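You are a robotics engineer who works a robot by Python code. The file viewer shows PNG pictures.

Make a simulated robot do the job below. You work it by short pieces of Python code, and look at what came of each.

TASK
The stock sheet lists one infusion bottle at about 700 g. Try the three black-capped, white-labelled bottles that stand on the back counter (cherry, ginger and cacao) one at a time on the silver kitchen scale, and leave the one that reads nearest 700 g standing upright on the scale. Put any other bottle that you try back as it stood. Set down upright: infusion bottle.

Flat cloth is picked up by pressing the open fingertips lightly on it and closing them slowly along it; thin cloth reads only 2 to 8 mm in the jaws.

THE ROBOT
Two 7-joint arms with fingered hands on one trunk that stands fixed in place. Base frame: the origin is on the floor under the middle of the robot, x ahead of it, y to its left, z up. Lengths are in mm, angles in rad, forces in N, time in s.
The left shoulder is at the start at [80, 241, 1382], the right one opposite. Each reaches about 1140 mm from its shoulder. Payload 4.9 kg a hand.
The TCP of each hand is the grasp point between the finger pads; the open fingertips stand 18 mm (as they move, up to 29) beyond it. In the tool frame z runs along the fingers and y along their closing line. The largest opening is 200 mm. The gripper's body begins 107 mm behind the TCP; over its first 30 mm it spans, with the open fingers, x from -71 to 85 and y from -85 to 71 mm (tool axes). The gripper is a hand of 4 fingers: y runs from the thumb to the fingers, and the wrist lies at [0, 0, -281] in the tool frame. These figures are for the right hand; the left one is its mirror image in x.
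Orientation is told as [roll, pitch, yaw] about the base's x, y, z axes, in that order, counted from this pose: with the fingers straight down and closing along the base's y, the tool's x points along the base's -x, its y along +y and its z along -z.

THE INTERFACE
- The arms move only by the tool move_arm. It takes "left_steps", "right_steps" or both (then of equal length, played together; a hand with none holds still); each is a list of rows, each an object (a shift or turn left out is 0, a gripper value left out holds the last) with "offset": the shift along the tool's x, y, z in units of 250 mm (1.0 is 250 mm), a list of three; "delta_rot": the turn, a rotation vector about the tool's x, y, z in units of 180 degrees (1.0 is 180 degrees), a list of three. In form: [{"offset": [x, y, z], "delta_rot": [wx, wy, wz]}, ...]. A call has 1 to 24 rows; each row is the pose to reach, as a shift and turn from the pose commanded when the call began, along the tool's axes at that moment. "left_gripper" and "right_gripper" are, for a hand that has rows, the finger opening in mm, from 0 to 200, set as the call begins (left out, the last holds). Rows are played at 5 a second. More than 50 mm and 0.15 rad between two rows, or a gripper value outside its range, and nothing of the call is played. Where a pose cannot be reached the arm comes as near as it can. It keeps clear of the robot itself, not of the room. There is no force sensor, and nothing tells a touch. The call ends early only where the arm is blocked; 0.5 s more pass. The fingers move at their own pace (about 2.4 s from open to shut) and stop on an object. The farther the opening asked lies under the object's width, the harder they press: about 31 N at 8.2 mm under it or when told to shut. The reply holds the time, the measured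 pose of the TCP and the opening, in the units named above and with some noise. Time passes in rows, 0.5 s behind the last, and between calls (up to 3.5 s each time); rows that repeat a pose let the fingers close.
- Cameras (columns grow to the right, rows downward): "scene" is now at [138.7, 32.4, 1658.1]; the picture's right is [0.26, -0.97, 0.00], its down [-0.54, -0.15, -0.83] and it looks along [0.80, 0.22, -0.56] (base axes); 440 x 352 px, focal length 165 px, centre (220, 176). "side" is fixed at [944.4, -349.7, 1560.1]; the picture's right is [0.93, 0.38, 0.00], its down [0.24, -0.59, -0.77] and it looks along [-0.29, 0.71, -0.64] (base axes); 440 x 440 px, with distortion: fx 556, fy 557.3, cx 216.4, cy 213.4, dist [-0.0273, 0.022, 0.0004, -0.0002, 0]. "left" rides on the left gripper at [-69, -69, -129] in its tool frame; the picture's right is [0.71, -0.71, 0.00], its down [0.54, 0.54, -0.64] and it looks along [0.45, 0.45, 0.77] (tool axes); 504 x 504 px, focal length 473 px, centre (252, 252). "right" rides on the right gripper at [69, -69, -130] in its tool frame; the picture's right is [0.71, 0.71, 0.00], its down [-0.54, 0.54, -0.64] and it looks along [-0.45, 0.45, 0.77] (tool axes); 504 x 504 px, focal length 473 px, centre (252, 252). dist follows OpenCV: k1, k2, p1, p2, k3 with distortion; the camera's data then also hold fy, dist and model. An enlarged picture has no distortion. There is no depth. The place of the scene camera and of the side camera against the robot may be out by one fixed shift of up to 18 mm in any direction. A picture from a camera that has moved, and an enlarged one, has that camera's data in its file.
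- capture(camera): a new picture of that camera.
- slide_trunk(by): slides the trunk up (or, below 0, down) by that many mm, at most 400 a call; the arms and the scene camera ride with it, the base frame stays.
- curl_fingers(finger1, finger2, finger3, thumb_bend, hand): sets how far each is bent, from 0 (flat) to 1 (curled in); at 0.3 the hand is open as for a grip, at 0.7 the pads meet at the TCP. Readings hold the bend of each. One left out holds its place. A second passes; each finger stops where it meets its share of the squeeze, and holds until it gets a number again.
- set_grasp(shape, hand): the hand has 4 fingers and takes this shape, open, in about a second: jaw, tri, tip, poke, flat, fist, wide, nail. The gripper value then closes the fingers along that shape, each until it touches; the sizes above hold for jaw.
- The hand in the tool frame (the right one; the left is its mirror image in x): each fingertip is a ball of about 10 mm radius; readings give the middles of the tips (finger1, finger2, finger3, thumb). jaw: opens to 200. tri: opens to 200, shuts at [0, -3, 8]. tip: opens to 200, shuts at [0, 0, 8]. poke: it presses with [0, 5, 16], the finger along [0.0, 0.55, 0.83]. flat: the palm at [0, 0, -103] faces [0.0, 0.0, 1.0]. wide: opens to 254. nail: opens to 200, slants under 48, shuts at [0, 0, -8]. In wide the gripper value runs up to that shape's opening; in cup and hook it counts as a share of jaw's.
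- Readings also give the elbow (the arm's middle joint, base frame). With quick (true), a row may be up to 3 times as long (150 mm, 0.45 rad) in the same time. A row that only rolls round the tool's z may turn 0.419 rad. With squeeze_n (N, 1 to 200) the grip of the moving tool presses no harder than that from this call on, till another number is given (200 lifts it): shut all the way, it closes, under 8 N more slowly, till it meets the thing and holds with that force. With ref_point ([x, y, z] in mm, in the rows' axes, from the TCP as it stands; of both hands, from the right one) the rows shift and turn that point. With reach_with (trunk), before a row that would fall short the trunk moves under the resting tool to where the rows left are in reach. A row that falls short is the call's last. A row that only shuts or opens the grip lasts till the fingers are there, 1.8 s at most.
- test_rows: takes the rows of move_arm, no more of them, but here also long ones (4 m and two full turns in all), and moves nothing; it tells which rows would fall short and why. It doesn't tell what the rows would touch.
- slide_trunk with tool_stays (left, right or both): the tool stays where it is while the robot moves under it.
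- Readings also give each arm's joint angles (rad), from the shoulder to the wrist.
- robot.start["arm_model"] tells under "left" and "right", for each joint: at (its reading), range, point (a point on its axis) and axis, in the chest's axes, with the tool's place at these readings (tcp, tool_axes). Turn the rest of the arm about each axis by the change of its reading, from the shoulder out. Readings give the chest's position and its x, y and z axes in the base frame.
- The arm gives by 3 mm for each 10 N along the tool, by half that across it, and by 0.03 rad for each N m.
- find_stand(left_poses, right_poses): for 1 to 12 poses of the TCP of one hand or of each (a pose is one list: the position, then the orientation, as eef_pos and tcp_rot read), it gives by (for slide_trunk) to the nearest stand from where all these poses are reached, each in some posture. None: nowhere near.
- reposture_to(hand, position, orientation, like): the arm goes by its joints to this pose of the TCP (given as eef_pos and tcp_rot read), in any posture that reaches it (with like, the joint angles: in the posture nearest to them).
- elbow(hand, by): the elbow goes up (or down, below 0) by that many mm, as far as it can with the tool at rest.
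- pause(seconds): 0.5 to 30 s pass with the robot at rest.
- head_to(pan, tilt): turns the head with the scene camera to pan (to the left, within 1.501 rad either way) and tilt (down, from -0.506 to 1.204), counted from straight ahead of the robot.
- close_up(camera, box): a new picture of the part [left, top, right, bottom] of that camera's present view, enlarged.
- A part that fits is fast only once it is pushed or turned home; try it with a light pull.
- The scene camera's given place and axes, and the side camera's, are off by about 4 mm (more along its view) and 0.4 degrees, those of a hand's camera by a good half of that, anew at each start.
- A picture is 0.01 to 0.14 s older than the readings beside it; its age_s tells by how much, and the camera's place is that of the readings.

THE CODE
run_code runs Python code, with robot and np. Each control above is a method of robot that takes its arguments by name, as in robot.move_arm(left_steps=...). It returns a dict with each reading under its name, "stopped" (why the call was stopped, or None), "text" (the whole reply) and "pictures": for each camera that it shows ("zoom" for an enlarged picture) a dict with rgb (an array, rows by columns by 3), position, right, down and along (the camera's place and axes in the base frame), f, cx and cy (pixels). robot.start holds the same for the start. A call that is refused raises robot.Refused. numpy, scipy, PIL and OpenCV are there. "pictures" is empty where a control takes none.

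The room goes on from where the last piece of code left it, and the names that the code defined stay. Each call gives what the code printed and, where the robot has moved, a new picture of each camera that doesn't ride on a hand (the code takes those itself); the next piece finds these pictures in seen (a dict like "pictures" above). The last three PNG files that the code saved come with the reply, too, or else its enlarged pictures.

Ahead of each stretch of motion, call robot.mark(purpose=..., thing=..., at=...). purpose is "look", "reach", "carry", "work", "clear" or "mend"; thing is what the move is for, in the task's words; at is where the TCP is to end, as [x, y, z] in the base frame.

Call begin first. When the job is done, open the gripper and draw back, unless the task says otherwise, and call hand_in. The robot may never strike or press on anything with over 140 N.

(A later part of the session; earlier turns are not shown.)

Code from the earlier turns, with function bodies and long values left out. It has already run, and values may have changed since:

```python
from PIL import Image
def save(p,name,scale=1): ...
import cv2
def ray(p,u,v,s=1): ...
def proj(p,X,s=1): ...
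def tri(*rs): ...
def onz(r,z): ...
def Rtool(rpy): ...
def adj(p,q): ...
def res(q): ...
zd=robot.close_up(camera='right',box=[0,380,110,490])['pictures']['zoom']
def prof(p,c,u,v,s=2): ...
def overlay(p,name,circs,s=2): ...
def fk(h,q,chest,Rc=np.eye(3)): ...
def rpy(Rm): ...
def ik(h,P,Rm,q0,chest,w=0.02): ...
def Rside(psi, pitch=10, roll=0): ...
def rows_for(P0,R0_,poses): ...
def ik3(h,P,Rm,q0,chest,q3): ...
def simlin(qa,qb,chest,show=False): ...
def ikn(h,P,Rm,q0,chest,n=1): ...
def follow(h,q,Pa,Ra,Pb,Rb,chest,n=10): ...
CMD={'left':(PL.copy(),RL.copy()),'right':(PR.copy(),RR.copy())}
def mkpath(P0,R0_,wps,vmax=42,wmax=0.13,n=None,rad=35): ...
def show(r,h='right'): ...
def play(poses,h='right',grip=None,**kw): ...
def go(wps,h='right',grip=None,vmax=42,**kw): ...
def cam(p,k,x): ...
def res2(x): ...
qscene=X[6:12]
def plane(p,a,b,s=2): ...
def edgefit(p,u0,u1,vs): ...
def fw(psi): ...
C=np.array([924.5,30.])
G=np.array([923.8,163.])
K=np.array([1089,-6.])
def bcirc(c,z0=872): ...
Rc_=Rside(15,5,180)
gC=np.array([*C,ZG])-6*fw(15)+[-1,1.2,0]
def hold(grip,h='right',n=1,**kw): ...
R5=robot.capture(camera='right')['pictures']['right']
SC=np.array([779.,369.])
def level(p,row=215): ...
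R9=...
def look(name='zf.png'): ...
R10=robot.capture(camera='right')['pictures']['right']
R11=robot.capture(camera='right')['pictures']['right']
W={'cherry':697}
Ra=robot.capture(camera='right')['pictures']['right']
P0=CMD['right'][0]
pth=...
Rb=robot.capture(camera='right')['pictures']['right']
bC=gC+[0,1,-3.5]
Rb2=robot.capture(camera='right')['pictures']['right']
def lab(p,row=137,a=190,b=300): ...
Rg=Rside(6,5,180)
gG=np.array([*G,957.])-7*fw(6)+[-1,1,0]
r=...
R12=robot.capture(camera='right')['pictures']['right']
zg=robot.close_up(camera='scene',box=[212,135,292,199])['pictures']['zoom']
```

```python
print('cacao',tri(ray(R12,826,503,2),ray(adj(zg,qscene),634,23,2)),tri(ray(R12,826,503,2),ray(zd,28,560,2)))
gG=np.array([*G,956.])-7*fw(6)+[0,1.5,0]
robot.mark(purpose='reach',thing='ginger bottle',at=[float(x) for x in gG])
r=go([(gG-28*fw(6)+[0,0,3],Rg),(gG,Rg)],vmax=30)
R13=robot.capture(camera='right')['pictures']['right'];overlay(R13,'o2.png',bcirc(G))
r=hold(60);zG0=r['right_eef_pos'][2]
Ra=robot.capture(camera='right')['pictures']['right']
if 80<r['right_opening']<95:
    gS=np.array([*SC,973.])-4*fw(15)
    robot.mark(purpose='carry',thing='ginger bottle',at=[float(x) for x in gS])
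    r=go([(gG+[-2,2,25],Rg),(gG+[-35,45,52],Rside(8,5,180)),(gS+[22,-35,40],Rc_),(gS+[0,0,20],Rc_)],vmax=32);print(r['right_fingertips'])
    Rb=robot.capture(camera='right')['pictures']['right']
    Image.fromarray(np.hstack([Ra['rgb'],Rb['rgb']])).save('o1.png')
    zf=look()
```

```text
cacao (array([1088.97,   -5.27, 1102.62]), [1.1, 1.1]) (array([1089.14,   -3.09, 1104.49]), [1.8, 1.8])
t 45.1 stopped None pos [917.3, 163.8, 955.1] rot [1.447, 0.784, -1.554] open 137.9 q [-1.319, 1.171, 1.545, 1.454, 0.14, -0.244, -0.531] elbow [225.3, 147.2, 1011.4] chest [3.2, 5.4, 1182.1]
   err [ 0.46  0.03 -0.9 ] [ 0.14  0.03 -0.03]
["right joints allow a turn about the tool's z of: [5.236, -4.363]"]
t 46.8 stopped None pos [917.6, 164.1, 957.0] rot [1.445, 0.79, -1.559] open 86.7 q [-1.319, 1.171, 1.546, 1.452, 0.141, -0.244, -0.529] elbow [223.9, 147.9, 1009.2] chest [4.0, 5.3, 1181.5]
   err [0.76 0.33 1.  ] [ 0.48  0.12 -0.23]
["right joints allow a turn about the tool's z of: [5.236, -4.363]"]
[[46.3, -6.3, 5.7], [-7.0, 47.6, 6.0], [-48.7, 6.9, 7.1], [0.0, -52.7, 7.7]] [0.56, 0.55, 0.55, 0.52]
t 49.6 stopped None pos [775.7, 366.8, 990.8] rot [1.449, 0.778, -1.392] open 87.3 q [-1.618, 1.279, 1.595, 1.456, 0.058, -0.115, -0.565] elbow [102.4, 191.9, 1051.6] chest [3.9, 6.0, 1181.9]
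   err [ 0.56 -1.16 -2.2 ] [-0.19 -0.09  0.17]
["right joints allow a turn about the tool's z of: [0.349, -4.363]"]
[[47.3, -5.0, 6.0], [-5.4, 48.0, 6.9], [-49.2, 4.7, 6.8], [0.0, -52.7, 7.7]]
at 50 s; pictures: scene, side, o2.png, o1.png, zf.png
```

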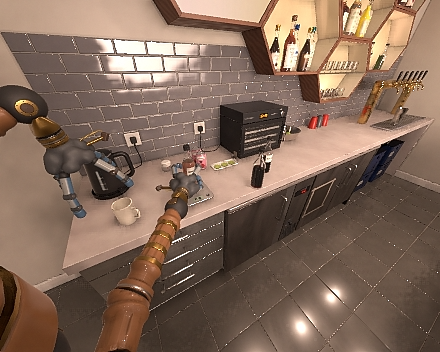

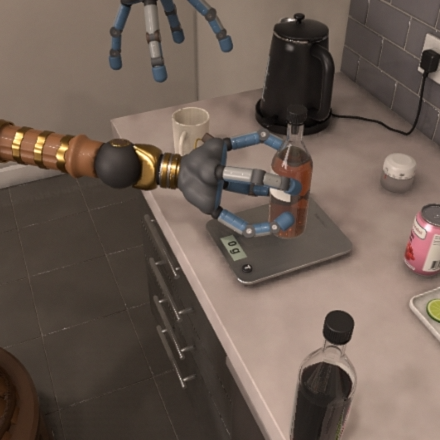

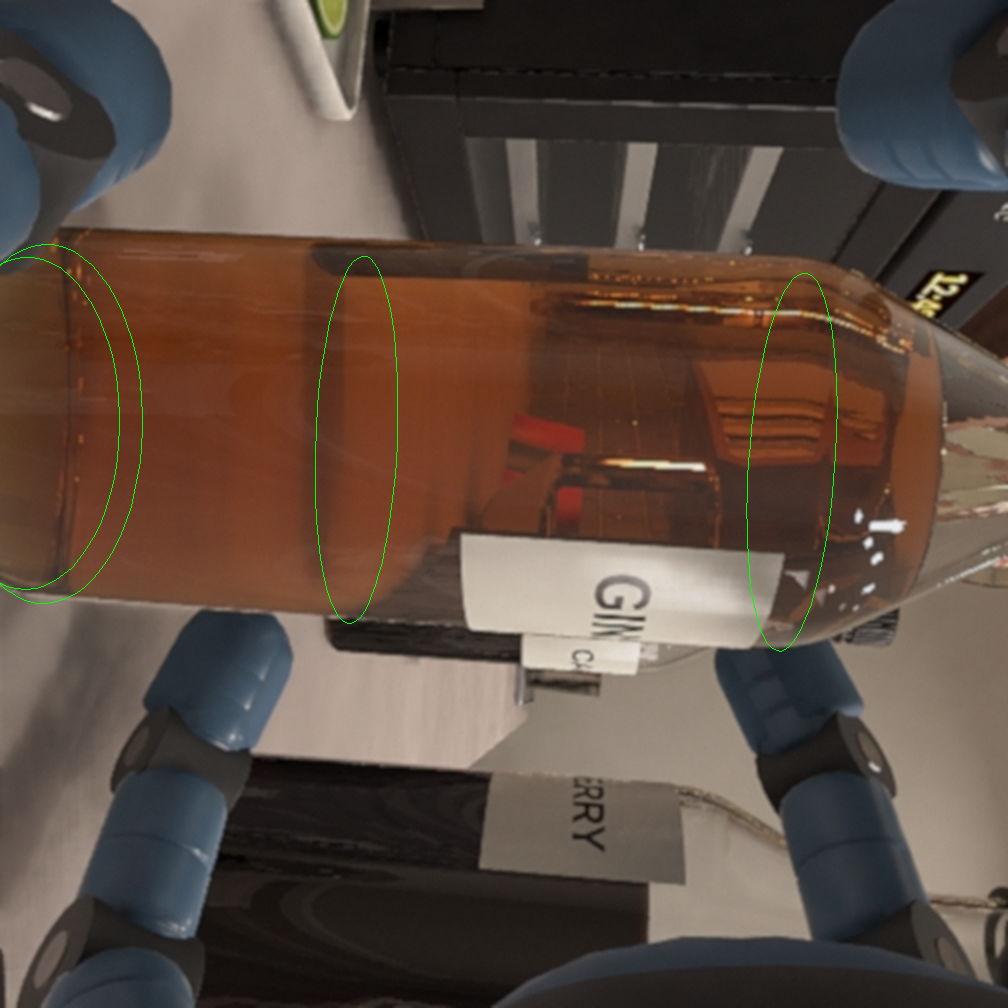

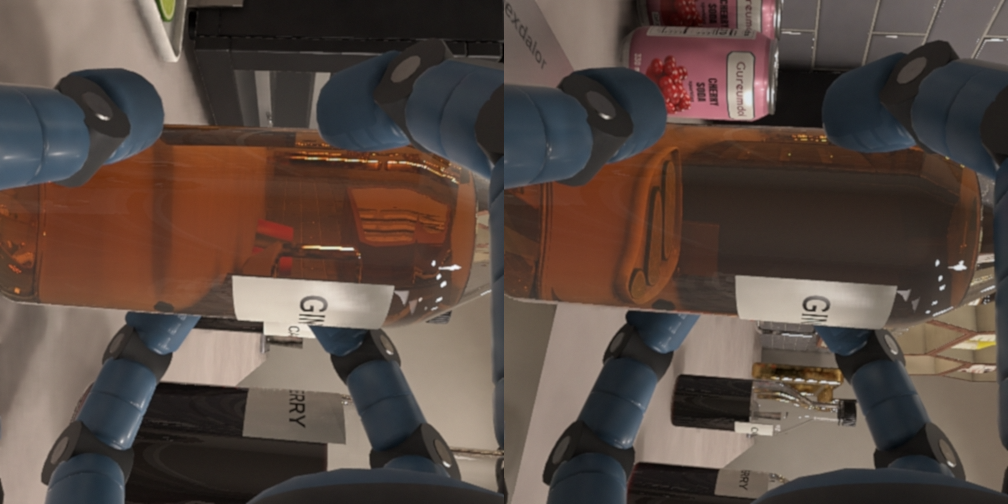

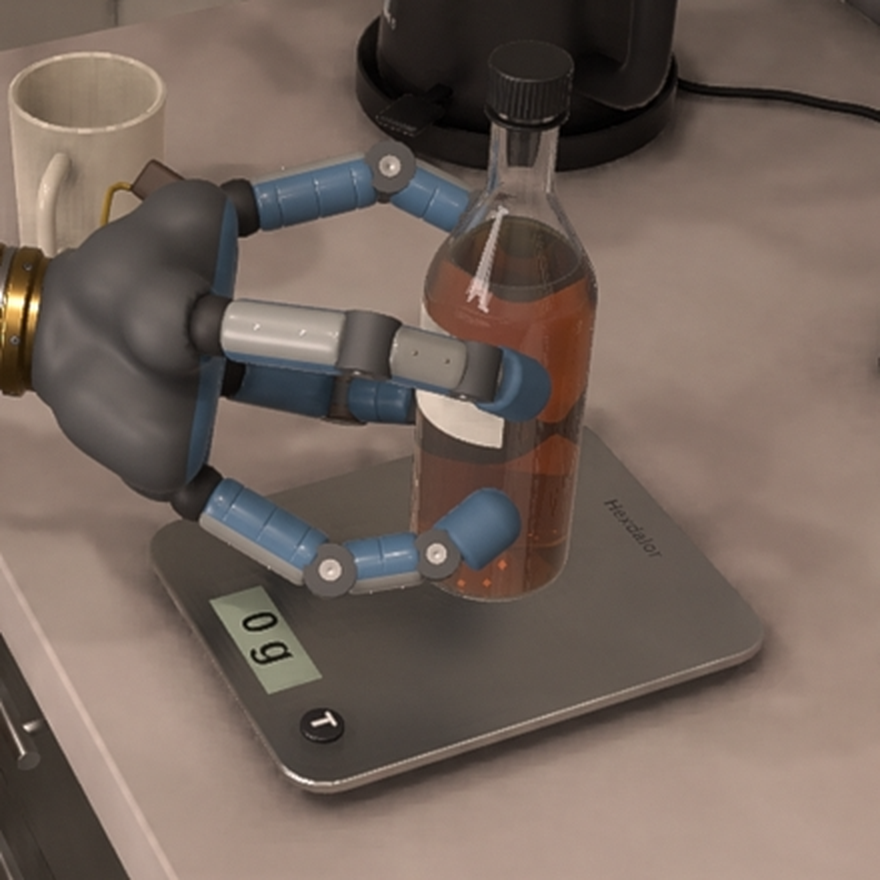

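```python
gS=np.array([*SC,971.5])-4*fw(15)
robot.mark(purpose='carry',thing='ginger bottle',at=[float(x) for x in gS])
r=play([(gS+[0,0,14],Rc_),(gS+[0,0,6.5],Rc_),(gS+[0,0,2],Rc_),(gS,Rc_)])
def disp(name='zg.png'):
    p=robot.close_up(camera='scene',box=[165,165,225,213])['pictures']['zoom'];save(p,name,2);return p
zg=disp()
```

```text
t 50.9 stopped None pos [773.8, 367.5, 973.9] rot [1.452, 0.777, -1.39] open 87.1 q [-1.613, 1.239, 1.585, 1.435, 0.08, -0.099, -0.546] elbow [103.4, 184.5, 1036.6] chest [3.6, 5.5, 1182.2]
   err [-1.34 -0.46  2.4 ] [-0.23 -0.22  0.17]
["right joints allow a turn about the tool's z of: [1.047, -4.363]"]
at 51 s; pictures: scene, side, zg.png
```

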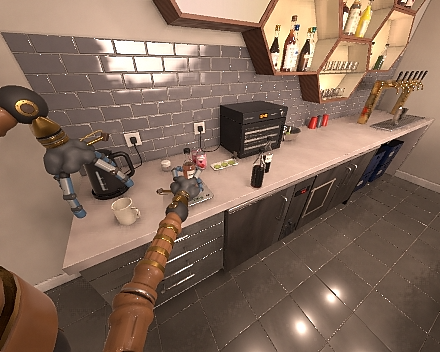

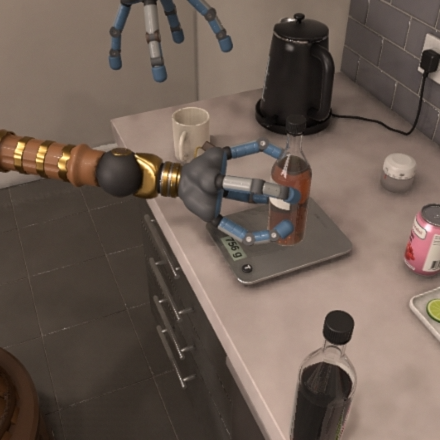

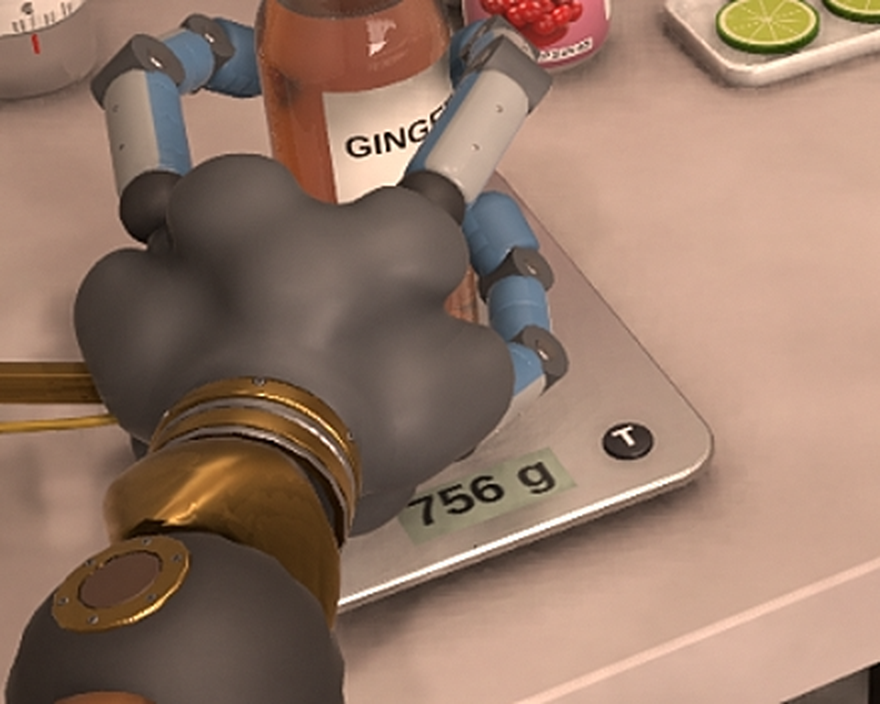

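```python
robot.mark(purpose='clear',thing='ginger bottle',at=[float(x) for x in gS+[0,0,2]])
r=play([(gS+[0,0,1],Rc_),(gS+[0,0,2],Rc_)],grip=132);print(r['right_fingertips'])
zg=disp('za.png')
r=robot.pause(seconds=1.2)
zg=disp()
R14=robot.capture(camera='right')['pictures']['right'];overlay(R14,'o1.png',bcirc(SC,889))
```

```text
t 52.6 stopped None pos [774.9, 368.5, 973.6] rot [1.45, 0.781, -1.39] open 130.8 q [-1.613, 1.243, 1.587, 1.433, 0.079, -0.101, -0.546] elbow [105.8, 182.7, 1037.8] chest [3.5, 5.6, 1182.1]
   err [-0.24  0.54  0.1 ] [-0.02 -0.1   0.25]
["right joints allow a turn about the tool's z of: [1.047, -4.363]"]
[[74.6, 0.1, 8.4], [-0.2, 74.9, 8.4], [-76.4, -0.5, 8.4], [-0.1, -74.9, 7.0]]
at 54 s; pictures: scene, side, za.png, zg.png, o1.png
```

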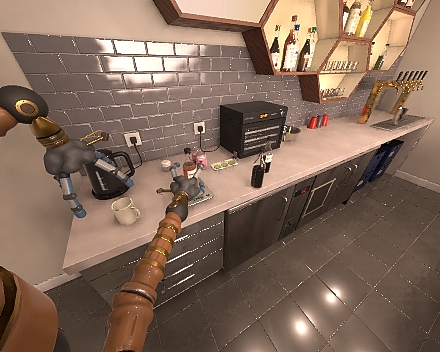

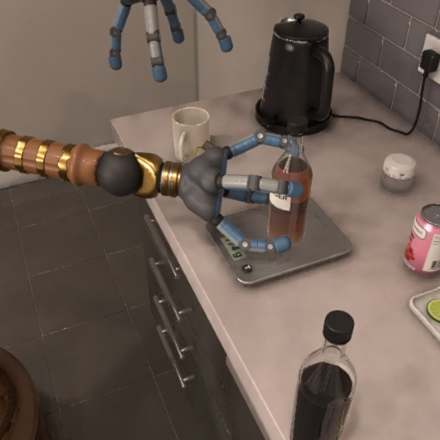

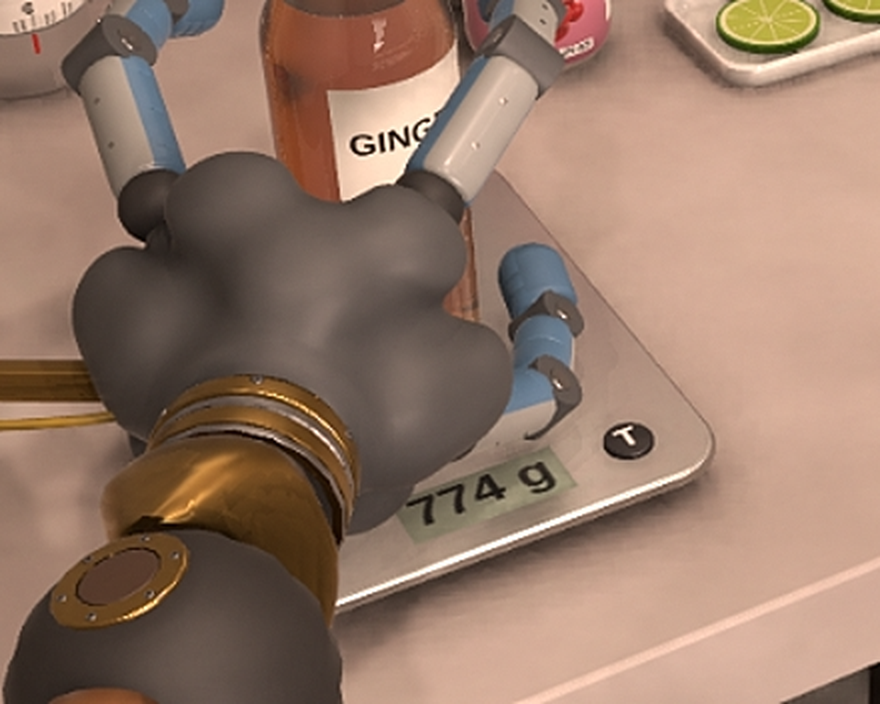

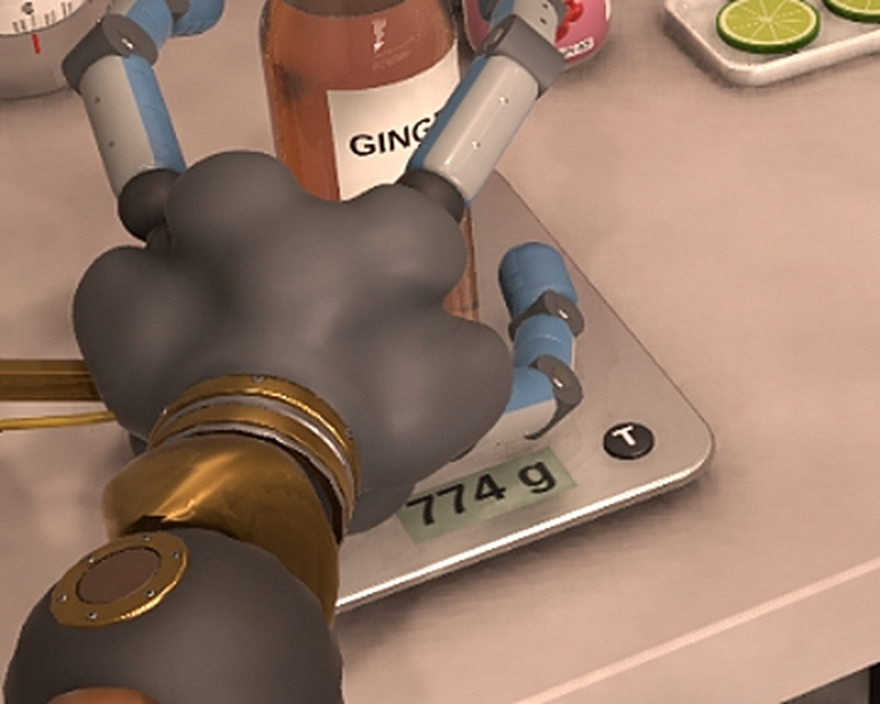

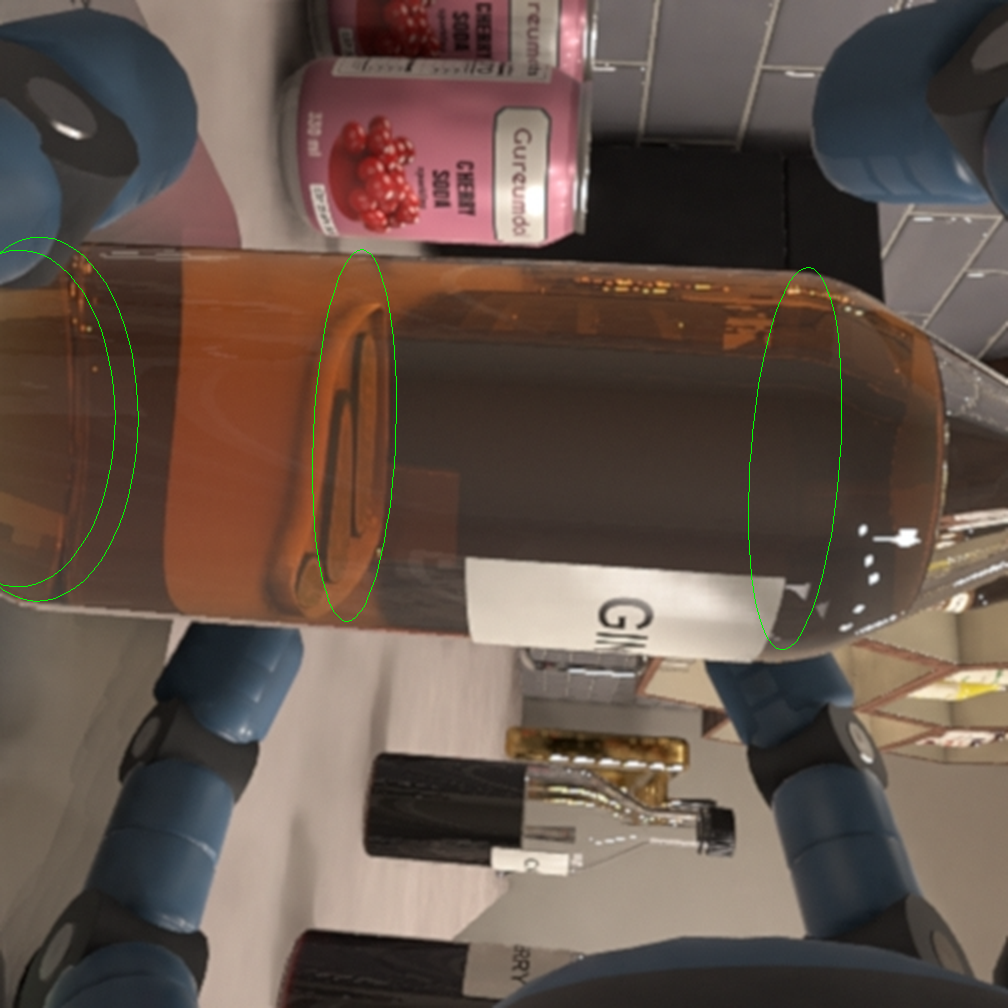

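```python
W['ginger']=774
robot.mark(purpose='reach',thing='ginger bottle',at=[float(x) for x in CMD['right'][0]])
r=hold(60);zS=r['right_eef_pos'][2]
Ra2=robot.capture(camera='right')['pictures']['right']
P0=CMD['right'][0]
bG=gG+[3,2,-1.5]
robot.mark(purpose='carry',thing='ginger bottle',at=[float(x) for x in bG])
r=go([(P0+[1,-1,22],Rc_),(P0+[25,-38,36],Rc_),(bG+[-30,38,44],Rside(8,5,180)),(bG+[0,0,16],Rg)],vmax=32);print(r['right_fingertips'])
Rb2=robot.capture(camera='right')['pictures']['right']
Image.fromarray(np.hstack([Ra['rgb'],Ra2['rgb'],Rb2['rgb']])).save('o1.png')
```

```text
t 55.1 stopped None pos [775.1, 368.8, 973.4] rot [1.449, 0.783, -1.392] open 85.5 q [-1.613, 1.244, 1.587, 1.433, 0.079, -0.101, -0.545] elbow [105.8, 182.7, 1037.8] chest [3.6, 5.6, 1182.1]
   err [-0.04  0.84 -0.1 ] [ 0.09 -0.04  0.17]
["right joints allow a turn about the tool's z of: [1.047, -4.363]"]
[[49.4, -4.3, 7.1], [-4.8, 50.9, 6.6], [-51.6, 4.7, 7.2], [0.6, -51.8, 8.4]] [0.55, 0.54, 0.53, 0.53]
t 58.0 stopped None pos [921.4, 166.4, 971.2] rot [1.444, 0.781, -1.556] open 85.0 q [-1.314, 1.194, 1.541, 1.457, 0.087, -0.257, -0.506] elbow [225.2, 152.3, 1017.3] chest [4.0, 6.2, 1183.0]
   err [1.56 0.63 0.7 ] [-0.04  0.15 -0.02]
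["right joints allow a turn about the tool's z of: [5.236, -6.109]"]
[[45.8, -6.4, 5.5], [-6.6, 48.3, 6.4], [-50.6, 5.3, 7.2], [-0.5, -50.6, 6.7]]
at 58 s; pictures: scene, side, o1.png
```

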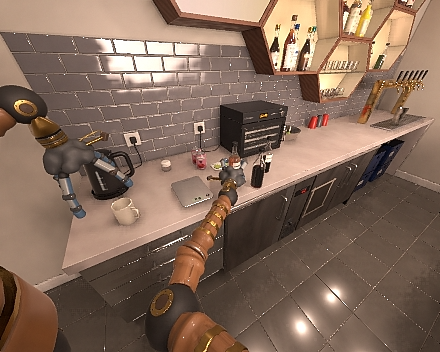

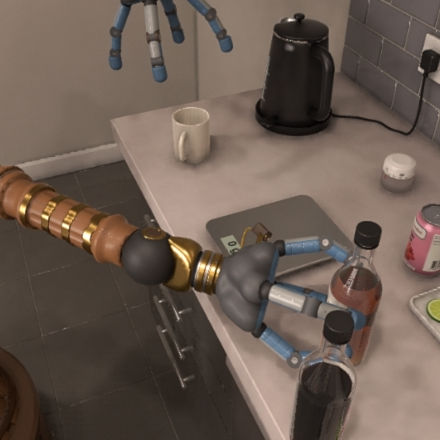

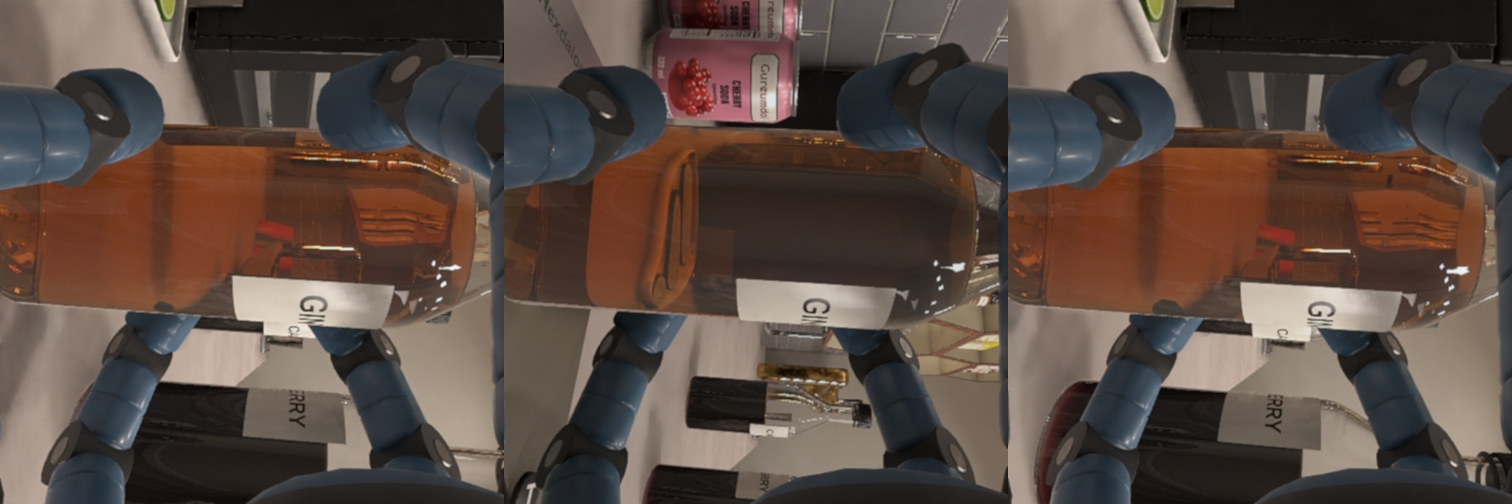

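```python
robot.mark(purpose='carry',thing='ginger bottle',at=[float(x) for x in bG])
bG=bG+[-1,0,-0.5]
r=play([(bG+[0.5,0,10],Rg),(bG+[0,0,3.5],Rg),(bG,Rg)])
HS=[(8,56,13),(8,-56,13),(-14,64,14),(-14,-64,14),(-35,65,14),(-35,-65,14),(-56,65,16),(-56,-65,16),(-80,53,16),(-80,-53,16),(-106,41,18),(-106,-41,18),(-135,0,66),(-200,0,40),(-281,0,50),(-128,99,13),(-143,111,13)]
def clear(P0,R0_,pth,obst,carry=False):
    seq=[(P0,R0_)]+pth;out=[]
    for (Pa,Ra_),(Pb,Rb_) in zip(seq[:-1],seq[1:]):
        m=1e9
        for s in np.linspace(0,1,6):
            P=Pa+(Pb-Pa)*s;f=(Ra_[:,2]*(1-s)+Rb_[:,2]*s)[:2];f/=np.linalg.norm(f);l=np.array([-f[1],f[0]])
            for a,b,rr in HS+([(4,0,32.5)] if carry else []):
                for o in obst:m=min(m,np.linalg.norm(P[:2]+a*f+b*l-o)-rr-32.5)
        out.append(round(float(m)))
    return out
C2=np.array([921.5,28.]);K=np.array([1089,-5.]);PSK=47;Rk=Rside(PSK,5,180)
gK=np.array([*K,956.])-6*fw(PSK)
S_=lambda a:Rside(a,5,180)
P1=bG+[0,0,3]
wp=[(bG-42*fw(6)+[0,0,12],Rg),(bG-88*fw(6)+[0,-8,26],Rg),([808,60,985],S_(16)),([845,-70,985],S_(32)),([935,-128,982],S_(44)),(gK-115*fw(PSK)+[0,0,18],Rk),(gK-65*fw(PSK)+[0,0,10],Rk)]
pth=mkpath(P1,Rg,wp,vmax=40);print(len(pth),clear(P1,Rg,pth+[(gK,Rk)],[C2]),clear(P1,Rg,pth,[G]))
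print(robot.test_rows(right_steps=rows_for(*CMD['right'],pth+[(gK,Rk)]))['text'])
```

```text
t 59.1 stopped None pos [921.3, 165.3, 955.4] rot [1.448, 0.782, -1.552] open 84.8 q [-1.314, 1.161, 1.531, 1.442, 0.112, -0.239, -0.494] elbow [223.5, 144.6, 1010.3] chest [3.7, 6.1, 1183.0]
   err [ 2.46 -0.47  1.4 ] [ 0.02 -0.01  0.05]
["right joints allow a turn about the tool's z of: [5.236, -4.538]"]
17 [27, 28, 35, 48, 46, 44, 48, 56, 64, 62, 62, 64, 56, 47, 39, 35, 35, 18] [7, 7, 15, 41, 60, 72, 89, 109, 131, 155, 176, 191, 190, 174, 161, 152, 148]
every row is in reach
right fingertips at the last pose, as now bent (base frame): [[1064.0, 22.0, 984.0], [1119.0, -30.0, 984.0], [1117.0, -33.0, 924.0], [1062.0, 18.0, 920.0]]
at 59 s; pictures: scene, side
```

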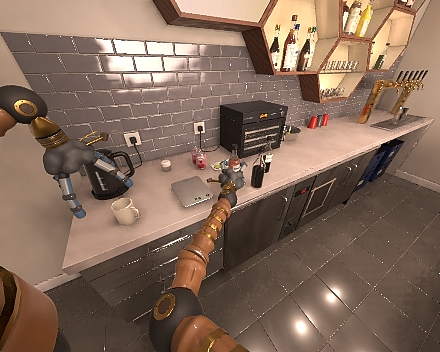

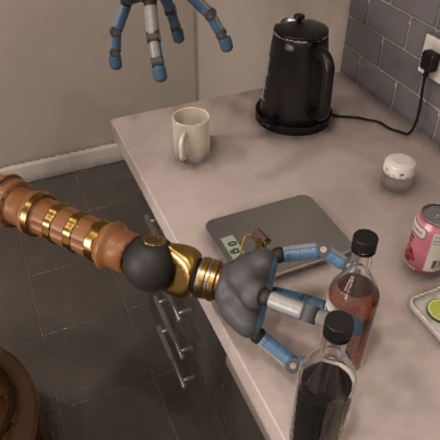

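```python
robot.mark(purpose='clear',thing='ginger bottle',at=[float(x) for x in bG-88*fw(6)+[0,-8,26]])
r=play([(bG,Rg),(bG+[0,0,1],Rg),(P1,Rg)],grip=142);print(r['right_fingertips'])
if r['right_opening']>132:
    robot.mark(purpose='reach',thing='cacao bottle',at=[float(x) for x in gK])
    r=play(pth)
    R15=robot.capture(camera='right')['pictures']['right'];overlay(R15,'o1.png',bcirc(K))
    zg=robot.close_up(camera='scene',box=[220,135,300,199])['pictures']['zoom'];overlay(adj(zg,qscene),'zg.png',bcirc(C2)+bcirc(G))
```

```text
t 61.5 stopped None pos [917.0, 167.1, 958.5] rot [1.445, 0.781, -1.554] open 140.7 q [-1.318, 1.166, 1.534, 1.447, 0.105, -0.243, -0.494] elbow [224.5, 149.0, 1008.2] chest [2.7, 4.9, 1182.2]
   err [-1.84  1.33  1.5 ] [-0.04  0.11  0.05]
["right joints allow a turn about the tool's z of: [5.236, -4.538]"]
[[79.6, 0.4, 8.2], [-0.3, 80.8, 8.5], [-80.6, 0.2, 8.0], [0.1, -80.8, 8.1]]
t 65.3 stopped None pos [1042.1, -57.5, 967.3] rot [1.447, 0.781, -0.839] open 140.8 q [-0.449, 1.126, 1.237, 1.028, 0.454, -1.318, -0.735] elbow [465.3, -97.8, 1002.6] chest [5.3, 1.9, 1183.7]
   err [ 1.52 -0.57  1.3 ] [-0.04 -0.   -0.06]
["right joints allow a turn about the tool's z of: [4.363, -2.443]"]
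at 65 s; pictures: scene, side, o1.png, zg.png
```

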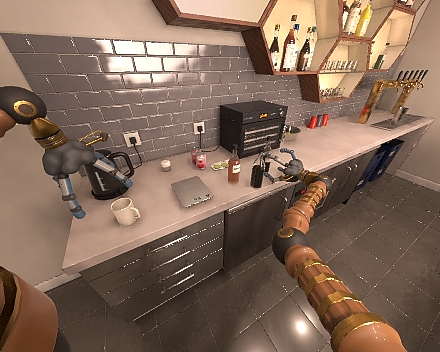

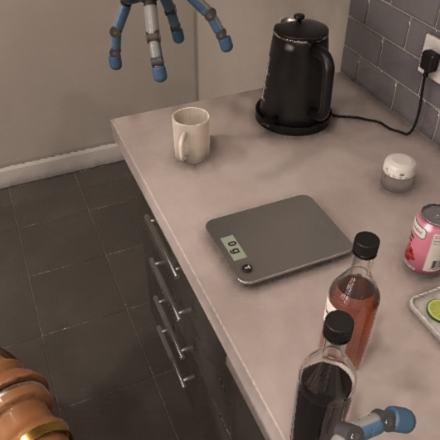

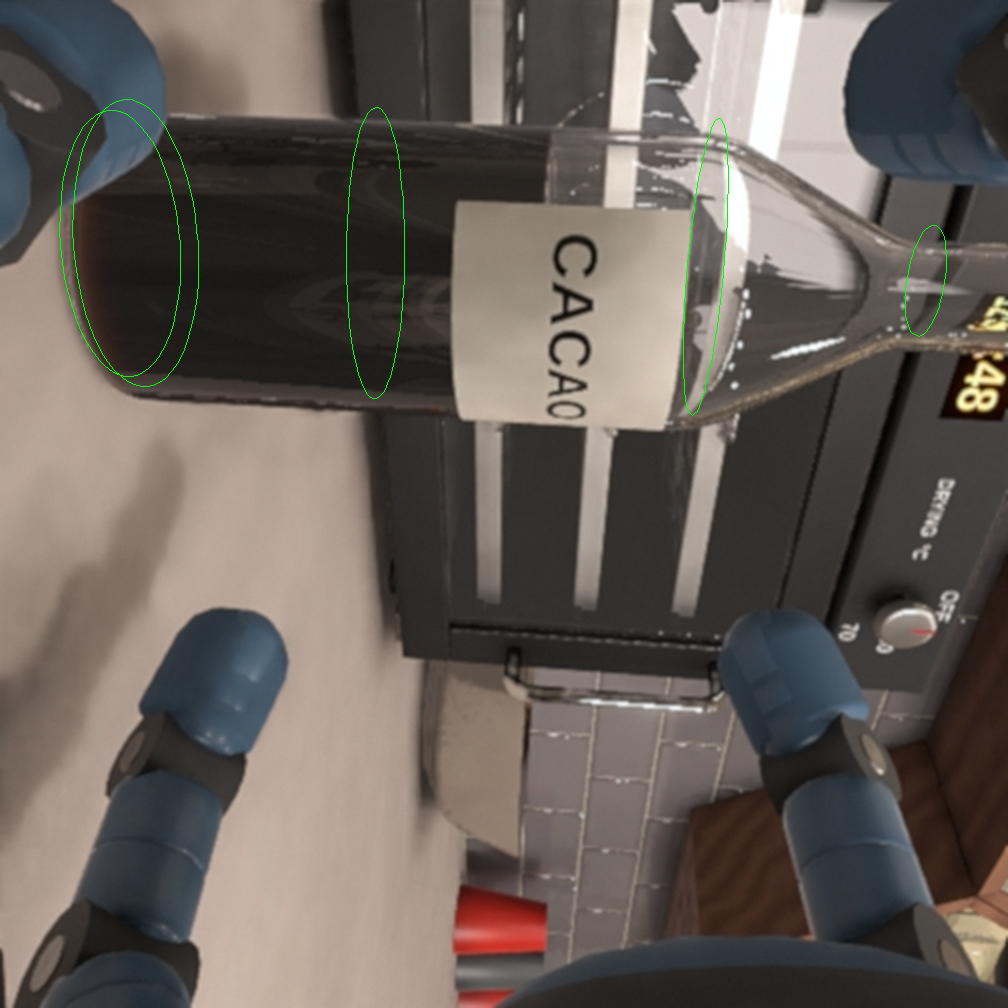

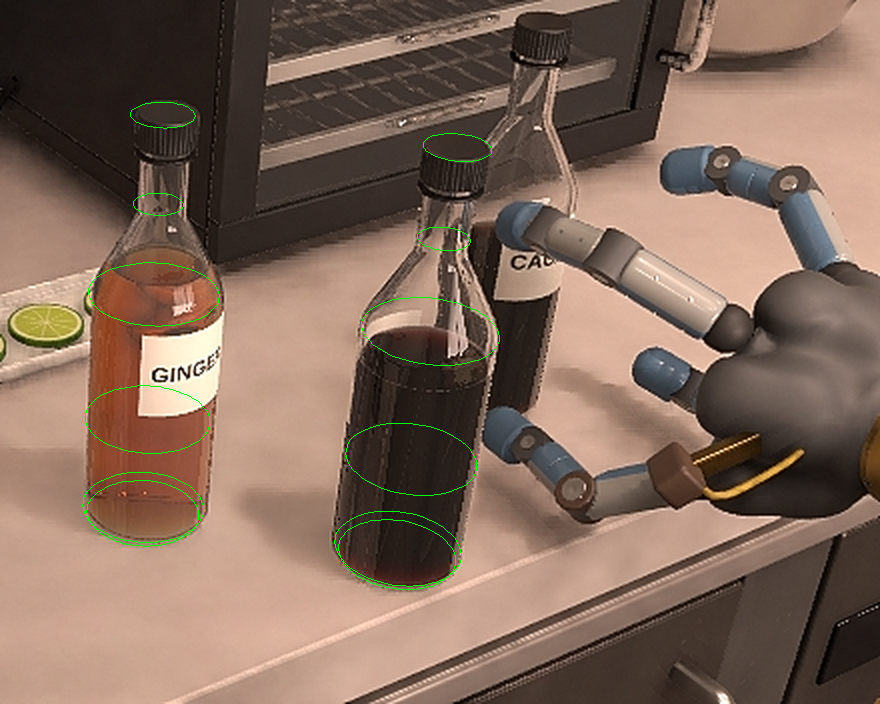

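```python
K=np.array([1090,-8.]);gK=np.array([*K,956.])-6.5*fw(PSK)+[-0.5,0,0]
robot.mark(purpose='reach',thing='cacao bottle',at=[float(x) for x in gK])
r=go([(gK-28*fw(PSK)+[0,0,3],Rk),(gK,Rk)],vmax=28)
R16=robot.capture(camera='right')['pictures']['right'];overlay(R16,'o2.png',bcirc(K))
if r['stopped'] is None and np.linalg.norm(np.array(r['right_eef_pos'])-gK)<4:
    r=hold(60,n=3);zK0=r['right_eef_pos'][2]
    Ra=robot.capture(camera='right')['pictures']['right']
    gS=np.array([*SC,971.5])-4*fw(15)
    robot.mark(purpose='carry',thing='cacao bottle',at=[float(x) for x in gS])
    r=go([(gK-4*fw(PSK)+[0,0,20],Rk),(gK-45*fw(PSK)+[0,0,42],Rk)],vmax=28);print(r['right_fingertips'])
    Rb=robot.capture(camera='right')['pictures']['right']
    Image.fromarray(np.hstack([Ra['rgb'],Rb['rgb']])).save('o1.png')
    wp=[(gK-115*fw(PSK)+[0,0,46],Rk),([930,-112,1004],S_(44)),([840,-55,1004],S_(33)),([797,55,1006],S_(21)),([785,170,1008],S_(16)),([776,325,1008],Rc_),(gS+[0,0,20],Rc_)]
    pth=mkpath(*CMD['right'],wp,vmax=36);print(len(pth),clear(*CMD['right'],pth,[C2,G],True))
    print(robot.test_rows(right_steps=rows_for(*CMD['right'],pth[:24]))['text'])
```

```text
t 66.9 stopped None pos [1083.9, -11.8, 958.0] rot [1.446, 0.78, -0.841] open 140.8 q [-0.361, 1.19, 1.206, 0.723, 0.454, -1.121, -0.815] elbow [488.4, -130.3, 1030.9] chest [5.4, 2.0, 1183.7]
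   err [-1.17  0.95  2.  ] [-0.11 -0.01 -0.14]
["right joints allow a turn about the tool's z of: [4.189, -2.269]"]
t 69.2 stopped None pos [1083.9, -11.9, 957.7] rot [1.452, 0.783, -0.835] open 84.5 q [-0.361, 1.189, 1.21, 0.723, 0.457, -1.121, -0.819] elbow [486.6, -128.8, 1029.7] chest [5.6, 2.0, 1183.7]
   err [-1.17  0.85  1.7 ] [ 0.18 -0.08 -0.03]
["right joints allow a turn about the tool's z of: [4.189, -2.269]"]
[[43.8, -6.6, 5.0], [-8.8, 45.3, 5.4], [-46.5, 9.6, 4.8], [-0.7, -50.3, 7.5]] [0.57, 0.56, 0.56, 0.53]
t 70.8 stopped None pos [1053.2, -44.2, 995.2] rot [1.442, 0.779, -0.845] open 84.4 q [-0.445, 1.169, 1.215, 1.002, 0.419, -1.292, -0.7] elbow [473.8, -94.8, 1020.5] chest [5.3, 3.2, 1182.4]
   err [-1.18  1.46 -2.8 ] [-0.27  0.07 -0.2 ]
["right joints allow a turn about the tool's z of: [4.363, -2.618]"]
[[43.8, -5.7, 5.2], [-9.3, 47.0, 6.4], [-45.8, 9.3, 5.9], [0.0, -49.6, 6.3]]
23 [36, 38, 42, 46, 45, 48, 53, 52, 46, 43, 43, 47, 54, 57, 68, 69, 73, 74, 83, 99, 121, 138, 149]
every row is in reach
right fingertips at the last pose, as now bent (base frame): [[773.0, 404.0, 1018.0], [793.0, 332.0, 1018.0], [789.0, 332.0, 965.0], [769.0, 402.0, 957.0]]
at 71 s; pictures: scene, side, o2.png, o1.png
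```

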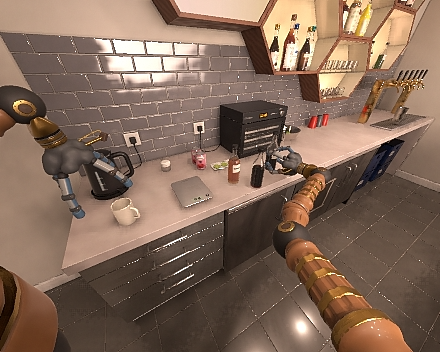

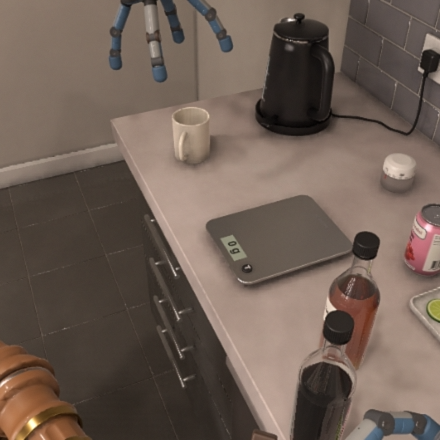

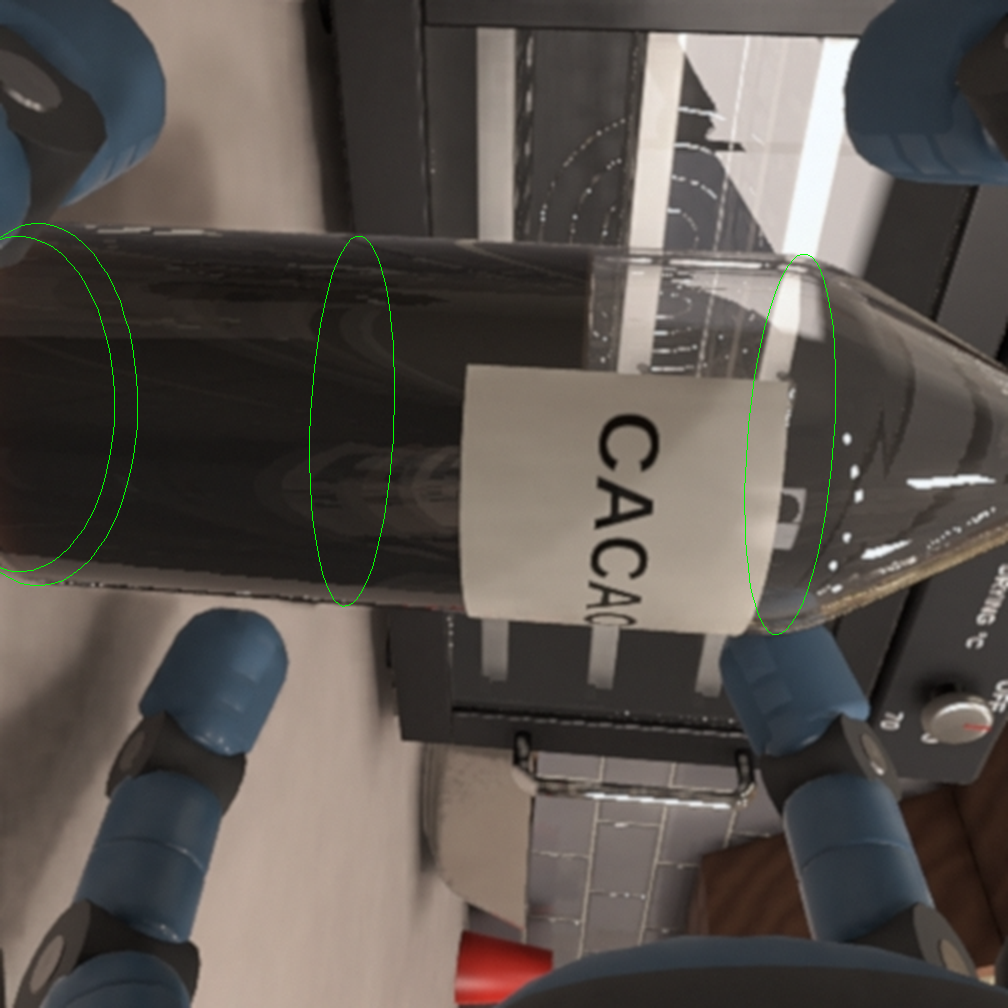

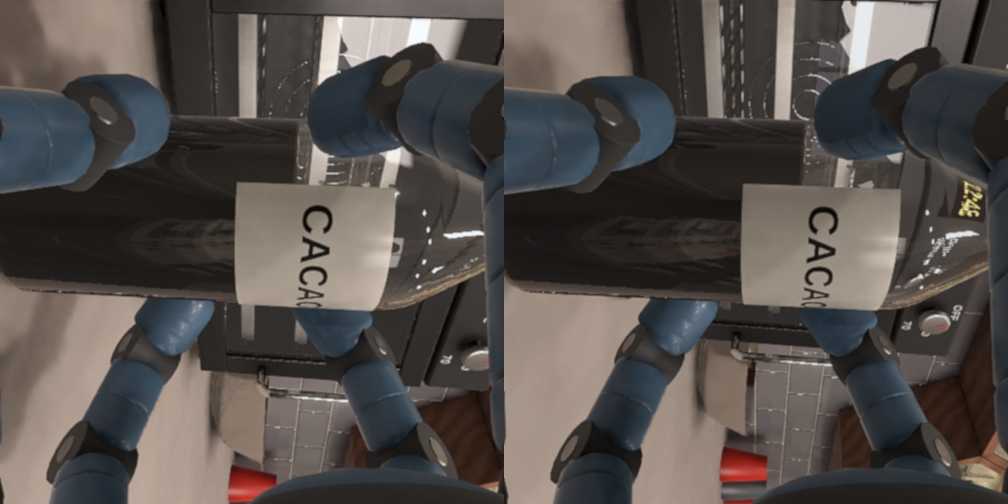

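```python
Rb3=robot.capture(camera='right')['pictures']['right']
def shift(p,q,box=(240,190,385,300)):
    a=cv2.cvtColor(p['rgb'],cv2.COLOR_RGB2GRAY).astype(np.float32);b=cv2.cvtColor(q['rgb'],cv2.COLOR_RGB2GRAY).astype(np.float32)
    T=a[box[1]:box[3],box[0]:box[2]];m=cv2.matchTemplate(b[box[1]-25:box[3]+25,box[0]-40:box[2]+40],T,cv2.TM_CCOEFF_NORMED)
    m=cv2.resize(m,None,fx=8,fy=8,interpolation=cv2.INTER_CUBIC);_,v,_,l=cv2.minMaxLoc(m);return round((l[0]+.5)/8-.5-40,1),round((l[1]+.5)/8-.5-25,1),round(v,2)
print(shift(Ra,Rb),shift(Rb,Rb3),shift(R16,Ra))
```

```text
(1.6, 0.7, 0.99) (0.1, -0.1, 1.0) (3.3, -2.7, 0.95)
at 71 s; pictures: none, as the robot has not moved
```

```python
robot.mark(purpose='carry',thing='cacao bottle',at=[float(x) for x in gS])
r=play(pth);print(r['right_fingertips'])
Rb4=robot.capture(camera='right')['pictures']['right'];sh=shift(Rb,Rb4);print(sh)
if abs(sh[0])<4 and abs(sh[1])<4 and r['stopped'] is None and np.linalg.norm(np.array(r['right_eef_pos'])-CMD['right'][0])<5:
    r=play([(gS+[0,0,13],Rc_),(gS+[0,0,6],Rc_),(gS+[0,0,2],Rc_),(gS,Rc_)])
zg=disp();zf=look()
```

```text
t 75.9 stopped None pos [775.5, 368.7, 992.5] rot [1.449, 0.784, -1.395] open 84.4 q [-1.616, 1.265, 1.573, 1.449, -0.115, -0.11, -0.367] elbow [99.6, 185.9, 1048.3] chest [3.8, 6.2, 1181.3]
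   err [0.36 0.74 1.  ] [ 0.14 -0.03  0.  ]
["right joints allow a turn about the tool's z of: [0.698, -4.363]"]
[[43.8, -5.7, 5.2], [-8.7, 47.2, 5.7], [-45.8, 9.3, 5.9], [-0.4, -48.3, 5.7]]
(0.4, -2.4, 0.55)
t 77.2 stopped None pos [774.8, 367.9, 973.5] rot [1.464, 0.787, -1.384] open 84.4 q [-1.613, 1.215, 1.553, 1.429, -0.084, -0.093, -0.342] elbow [105.4, 181.8, 1028.2] chest [2.5, 5.5, 1181.4]
   err [-0.34 -0.06  2.  ] [ 0.42 -0.59  0.02]
["right joints allow a turn about the tool's z of: [1.396, -4.363]"]
at 77 s; pictures: scene, side, zg.png, zf.png
```

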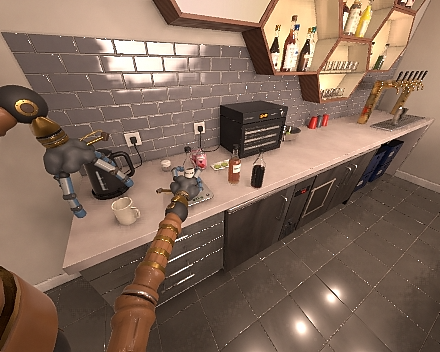

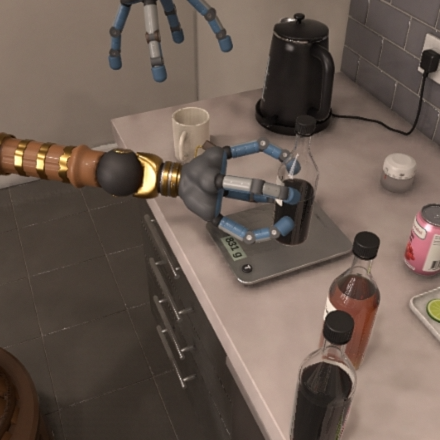

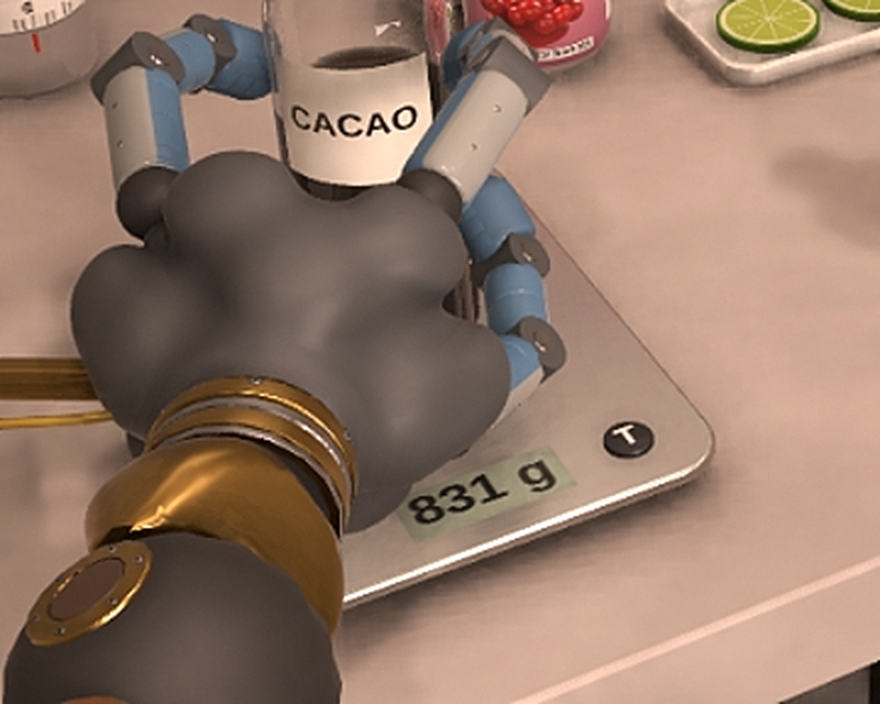

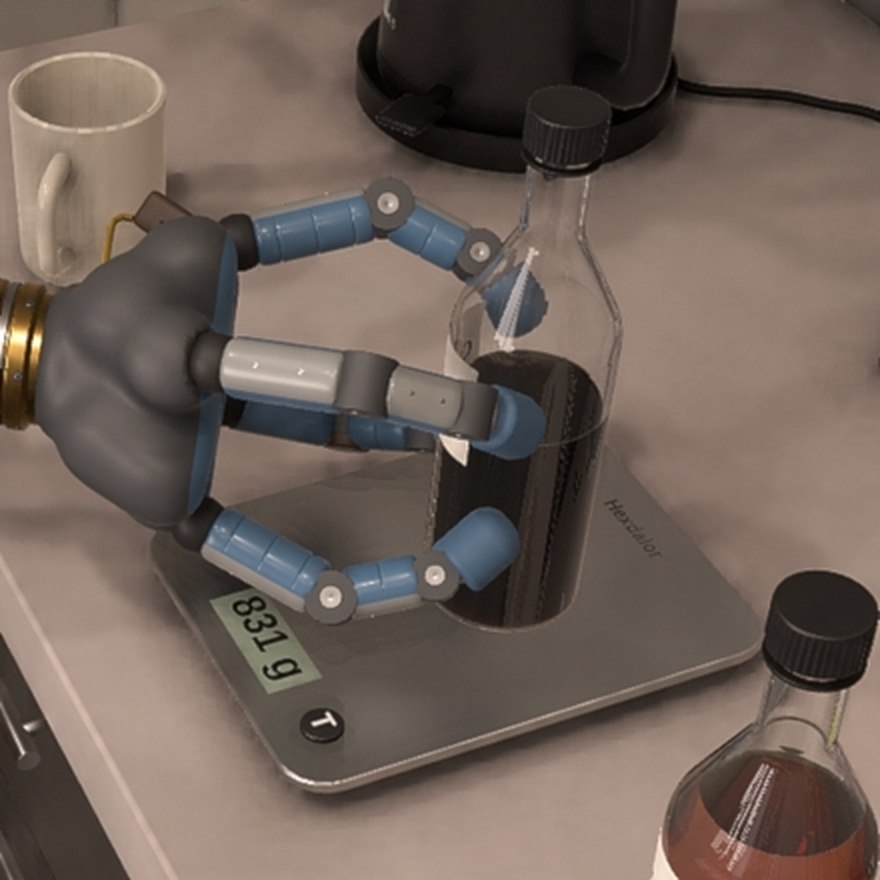

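```python
gS2=gS+[0,0,2]+9*fw(15)
robot.mark(purpose='clear',thing='cacao bottle',at=[float(x) for x in gS2])
r=play([(gS+[0,0,1.5],Rc_),(gS+[0,0,2],Rc_),(gS2-5*fw(15),Rc_),(gS2,Rc_)],grip=132);print(r['right_fingertips'])
zg=disp('za.png')
r=robot.pause(seconds=1.0)
zg=disp()
R17=robot.capture(camera='right')['pictures']['right'];overlay(R17,'o1.png',bcirc(SC+9*fw(15)[:2],889))
zf=look()
```

```text
t 78.5 stopped None pos [785.6, 371.4, 973.2] rot [1.449, 0.779, -1.395] open 131.4 q [-1.588, 1.23, 1.559, 1.4, -0.101, -0.089, -0.353] elbow [112.4, 180.0, 1032.5] chest [2.9, 5.6, 1181.2]
   err [ 1.77  1.11 -0.3 ] [-0.14 -0.08  0.  ]
["right joints allow a turn about the tool's z of: [1.396, -4.363]"]
[[74.0, -0.9, 7.9], [-0.6, 75.7, 8.1], [-74.1, 0.6, 7.4], [1.1, -76.0, 7.7]]
at 79 s; pictures: scene, side, zg.png, o1.png, zf.png
```

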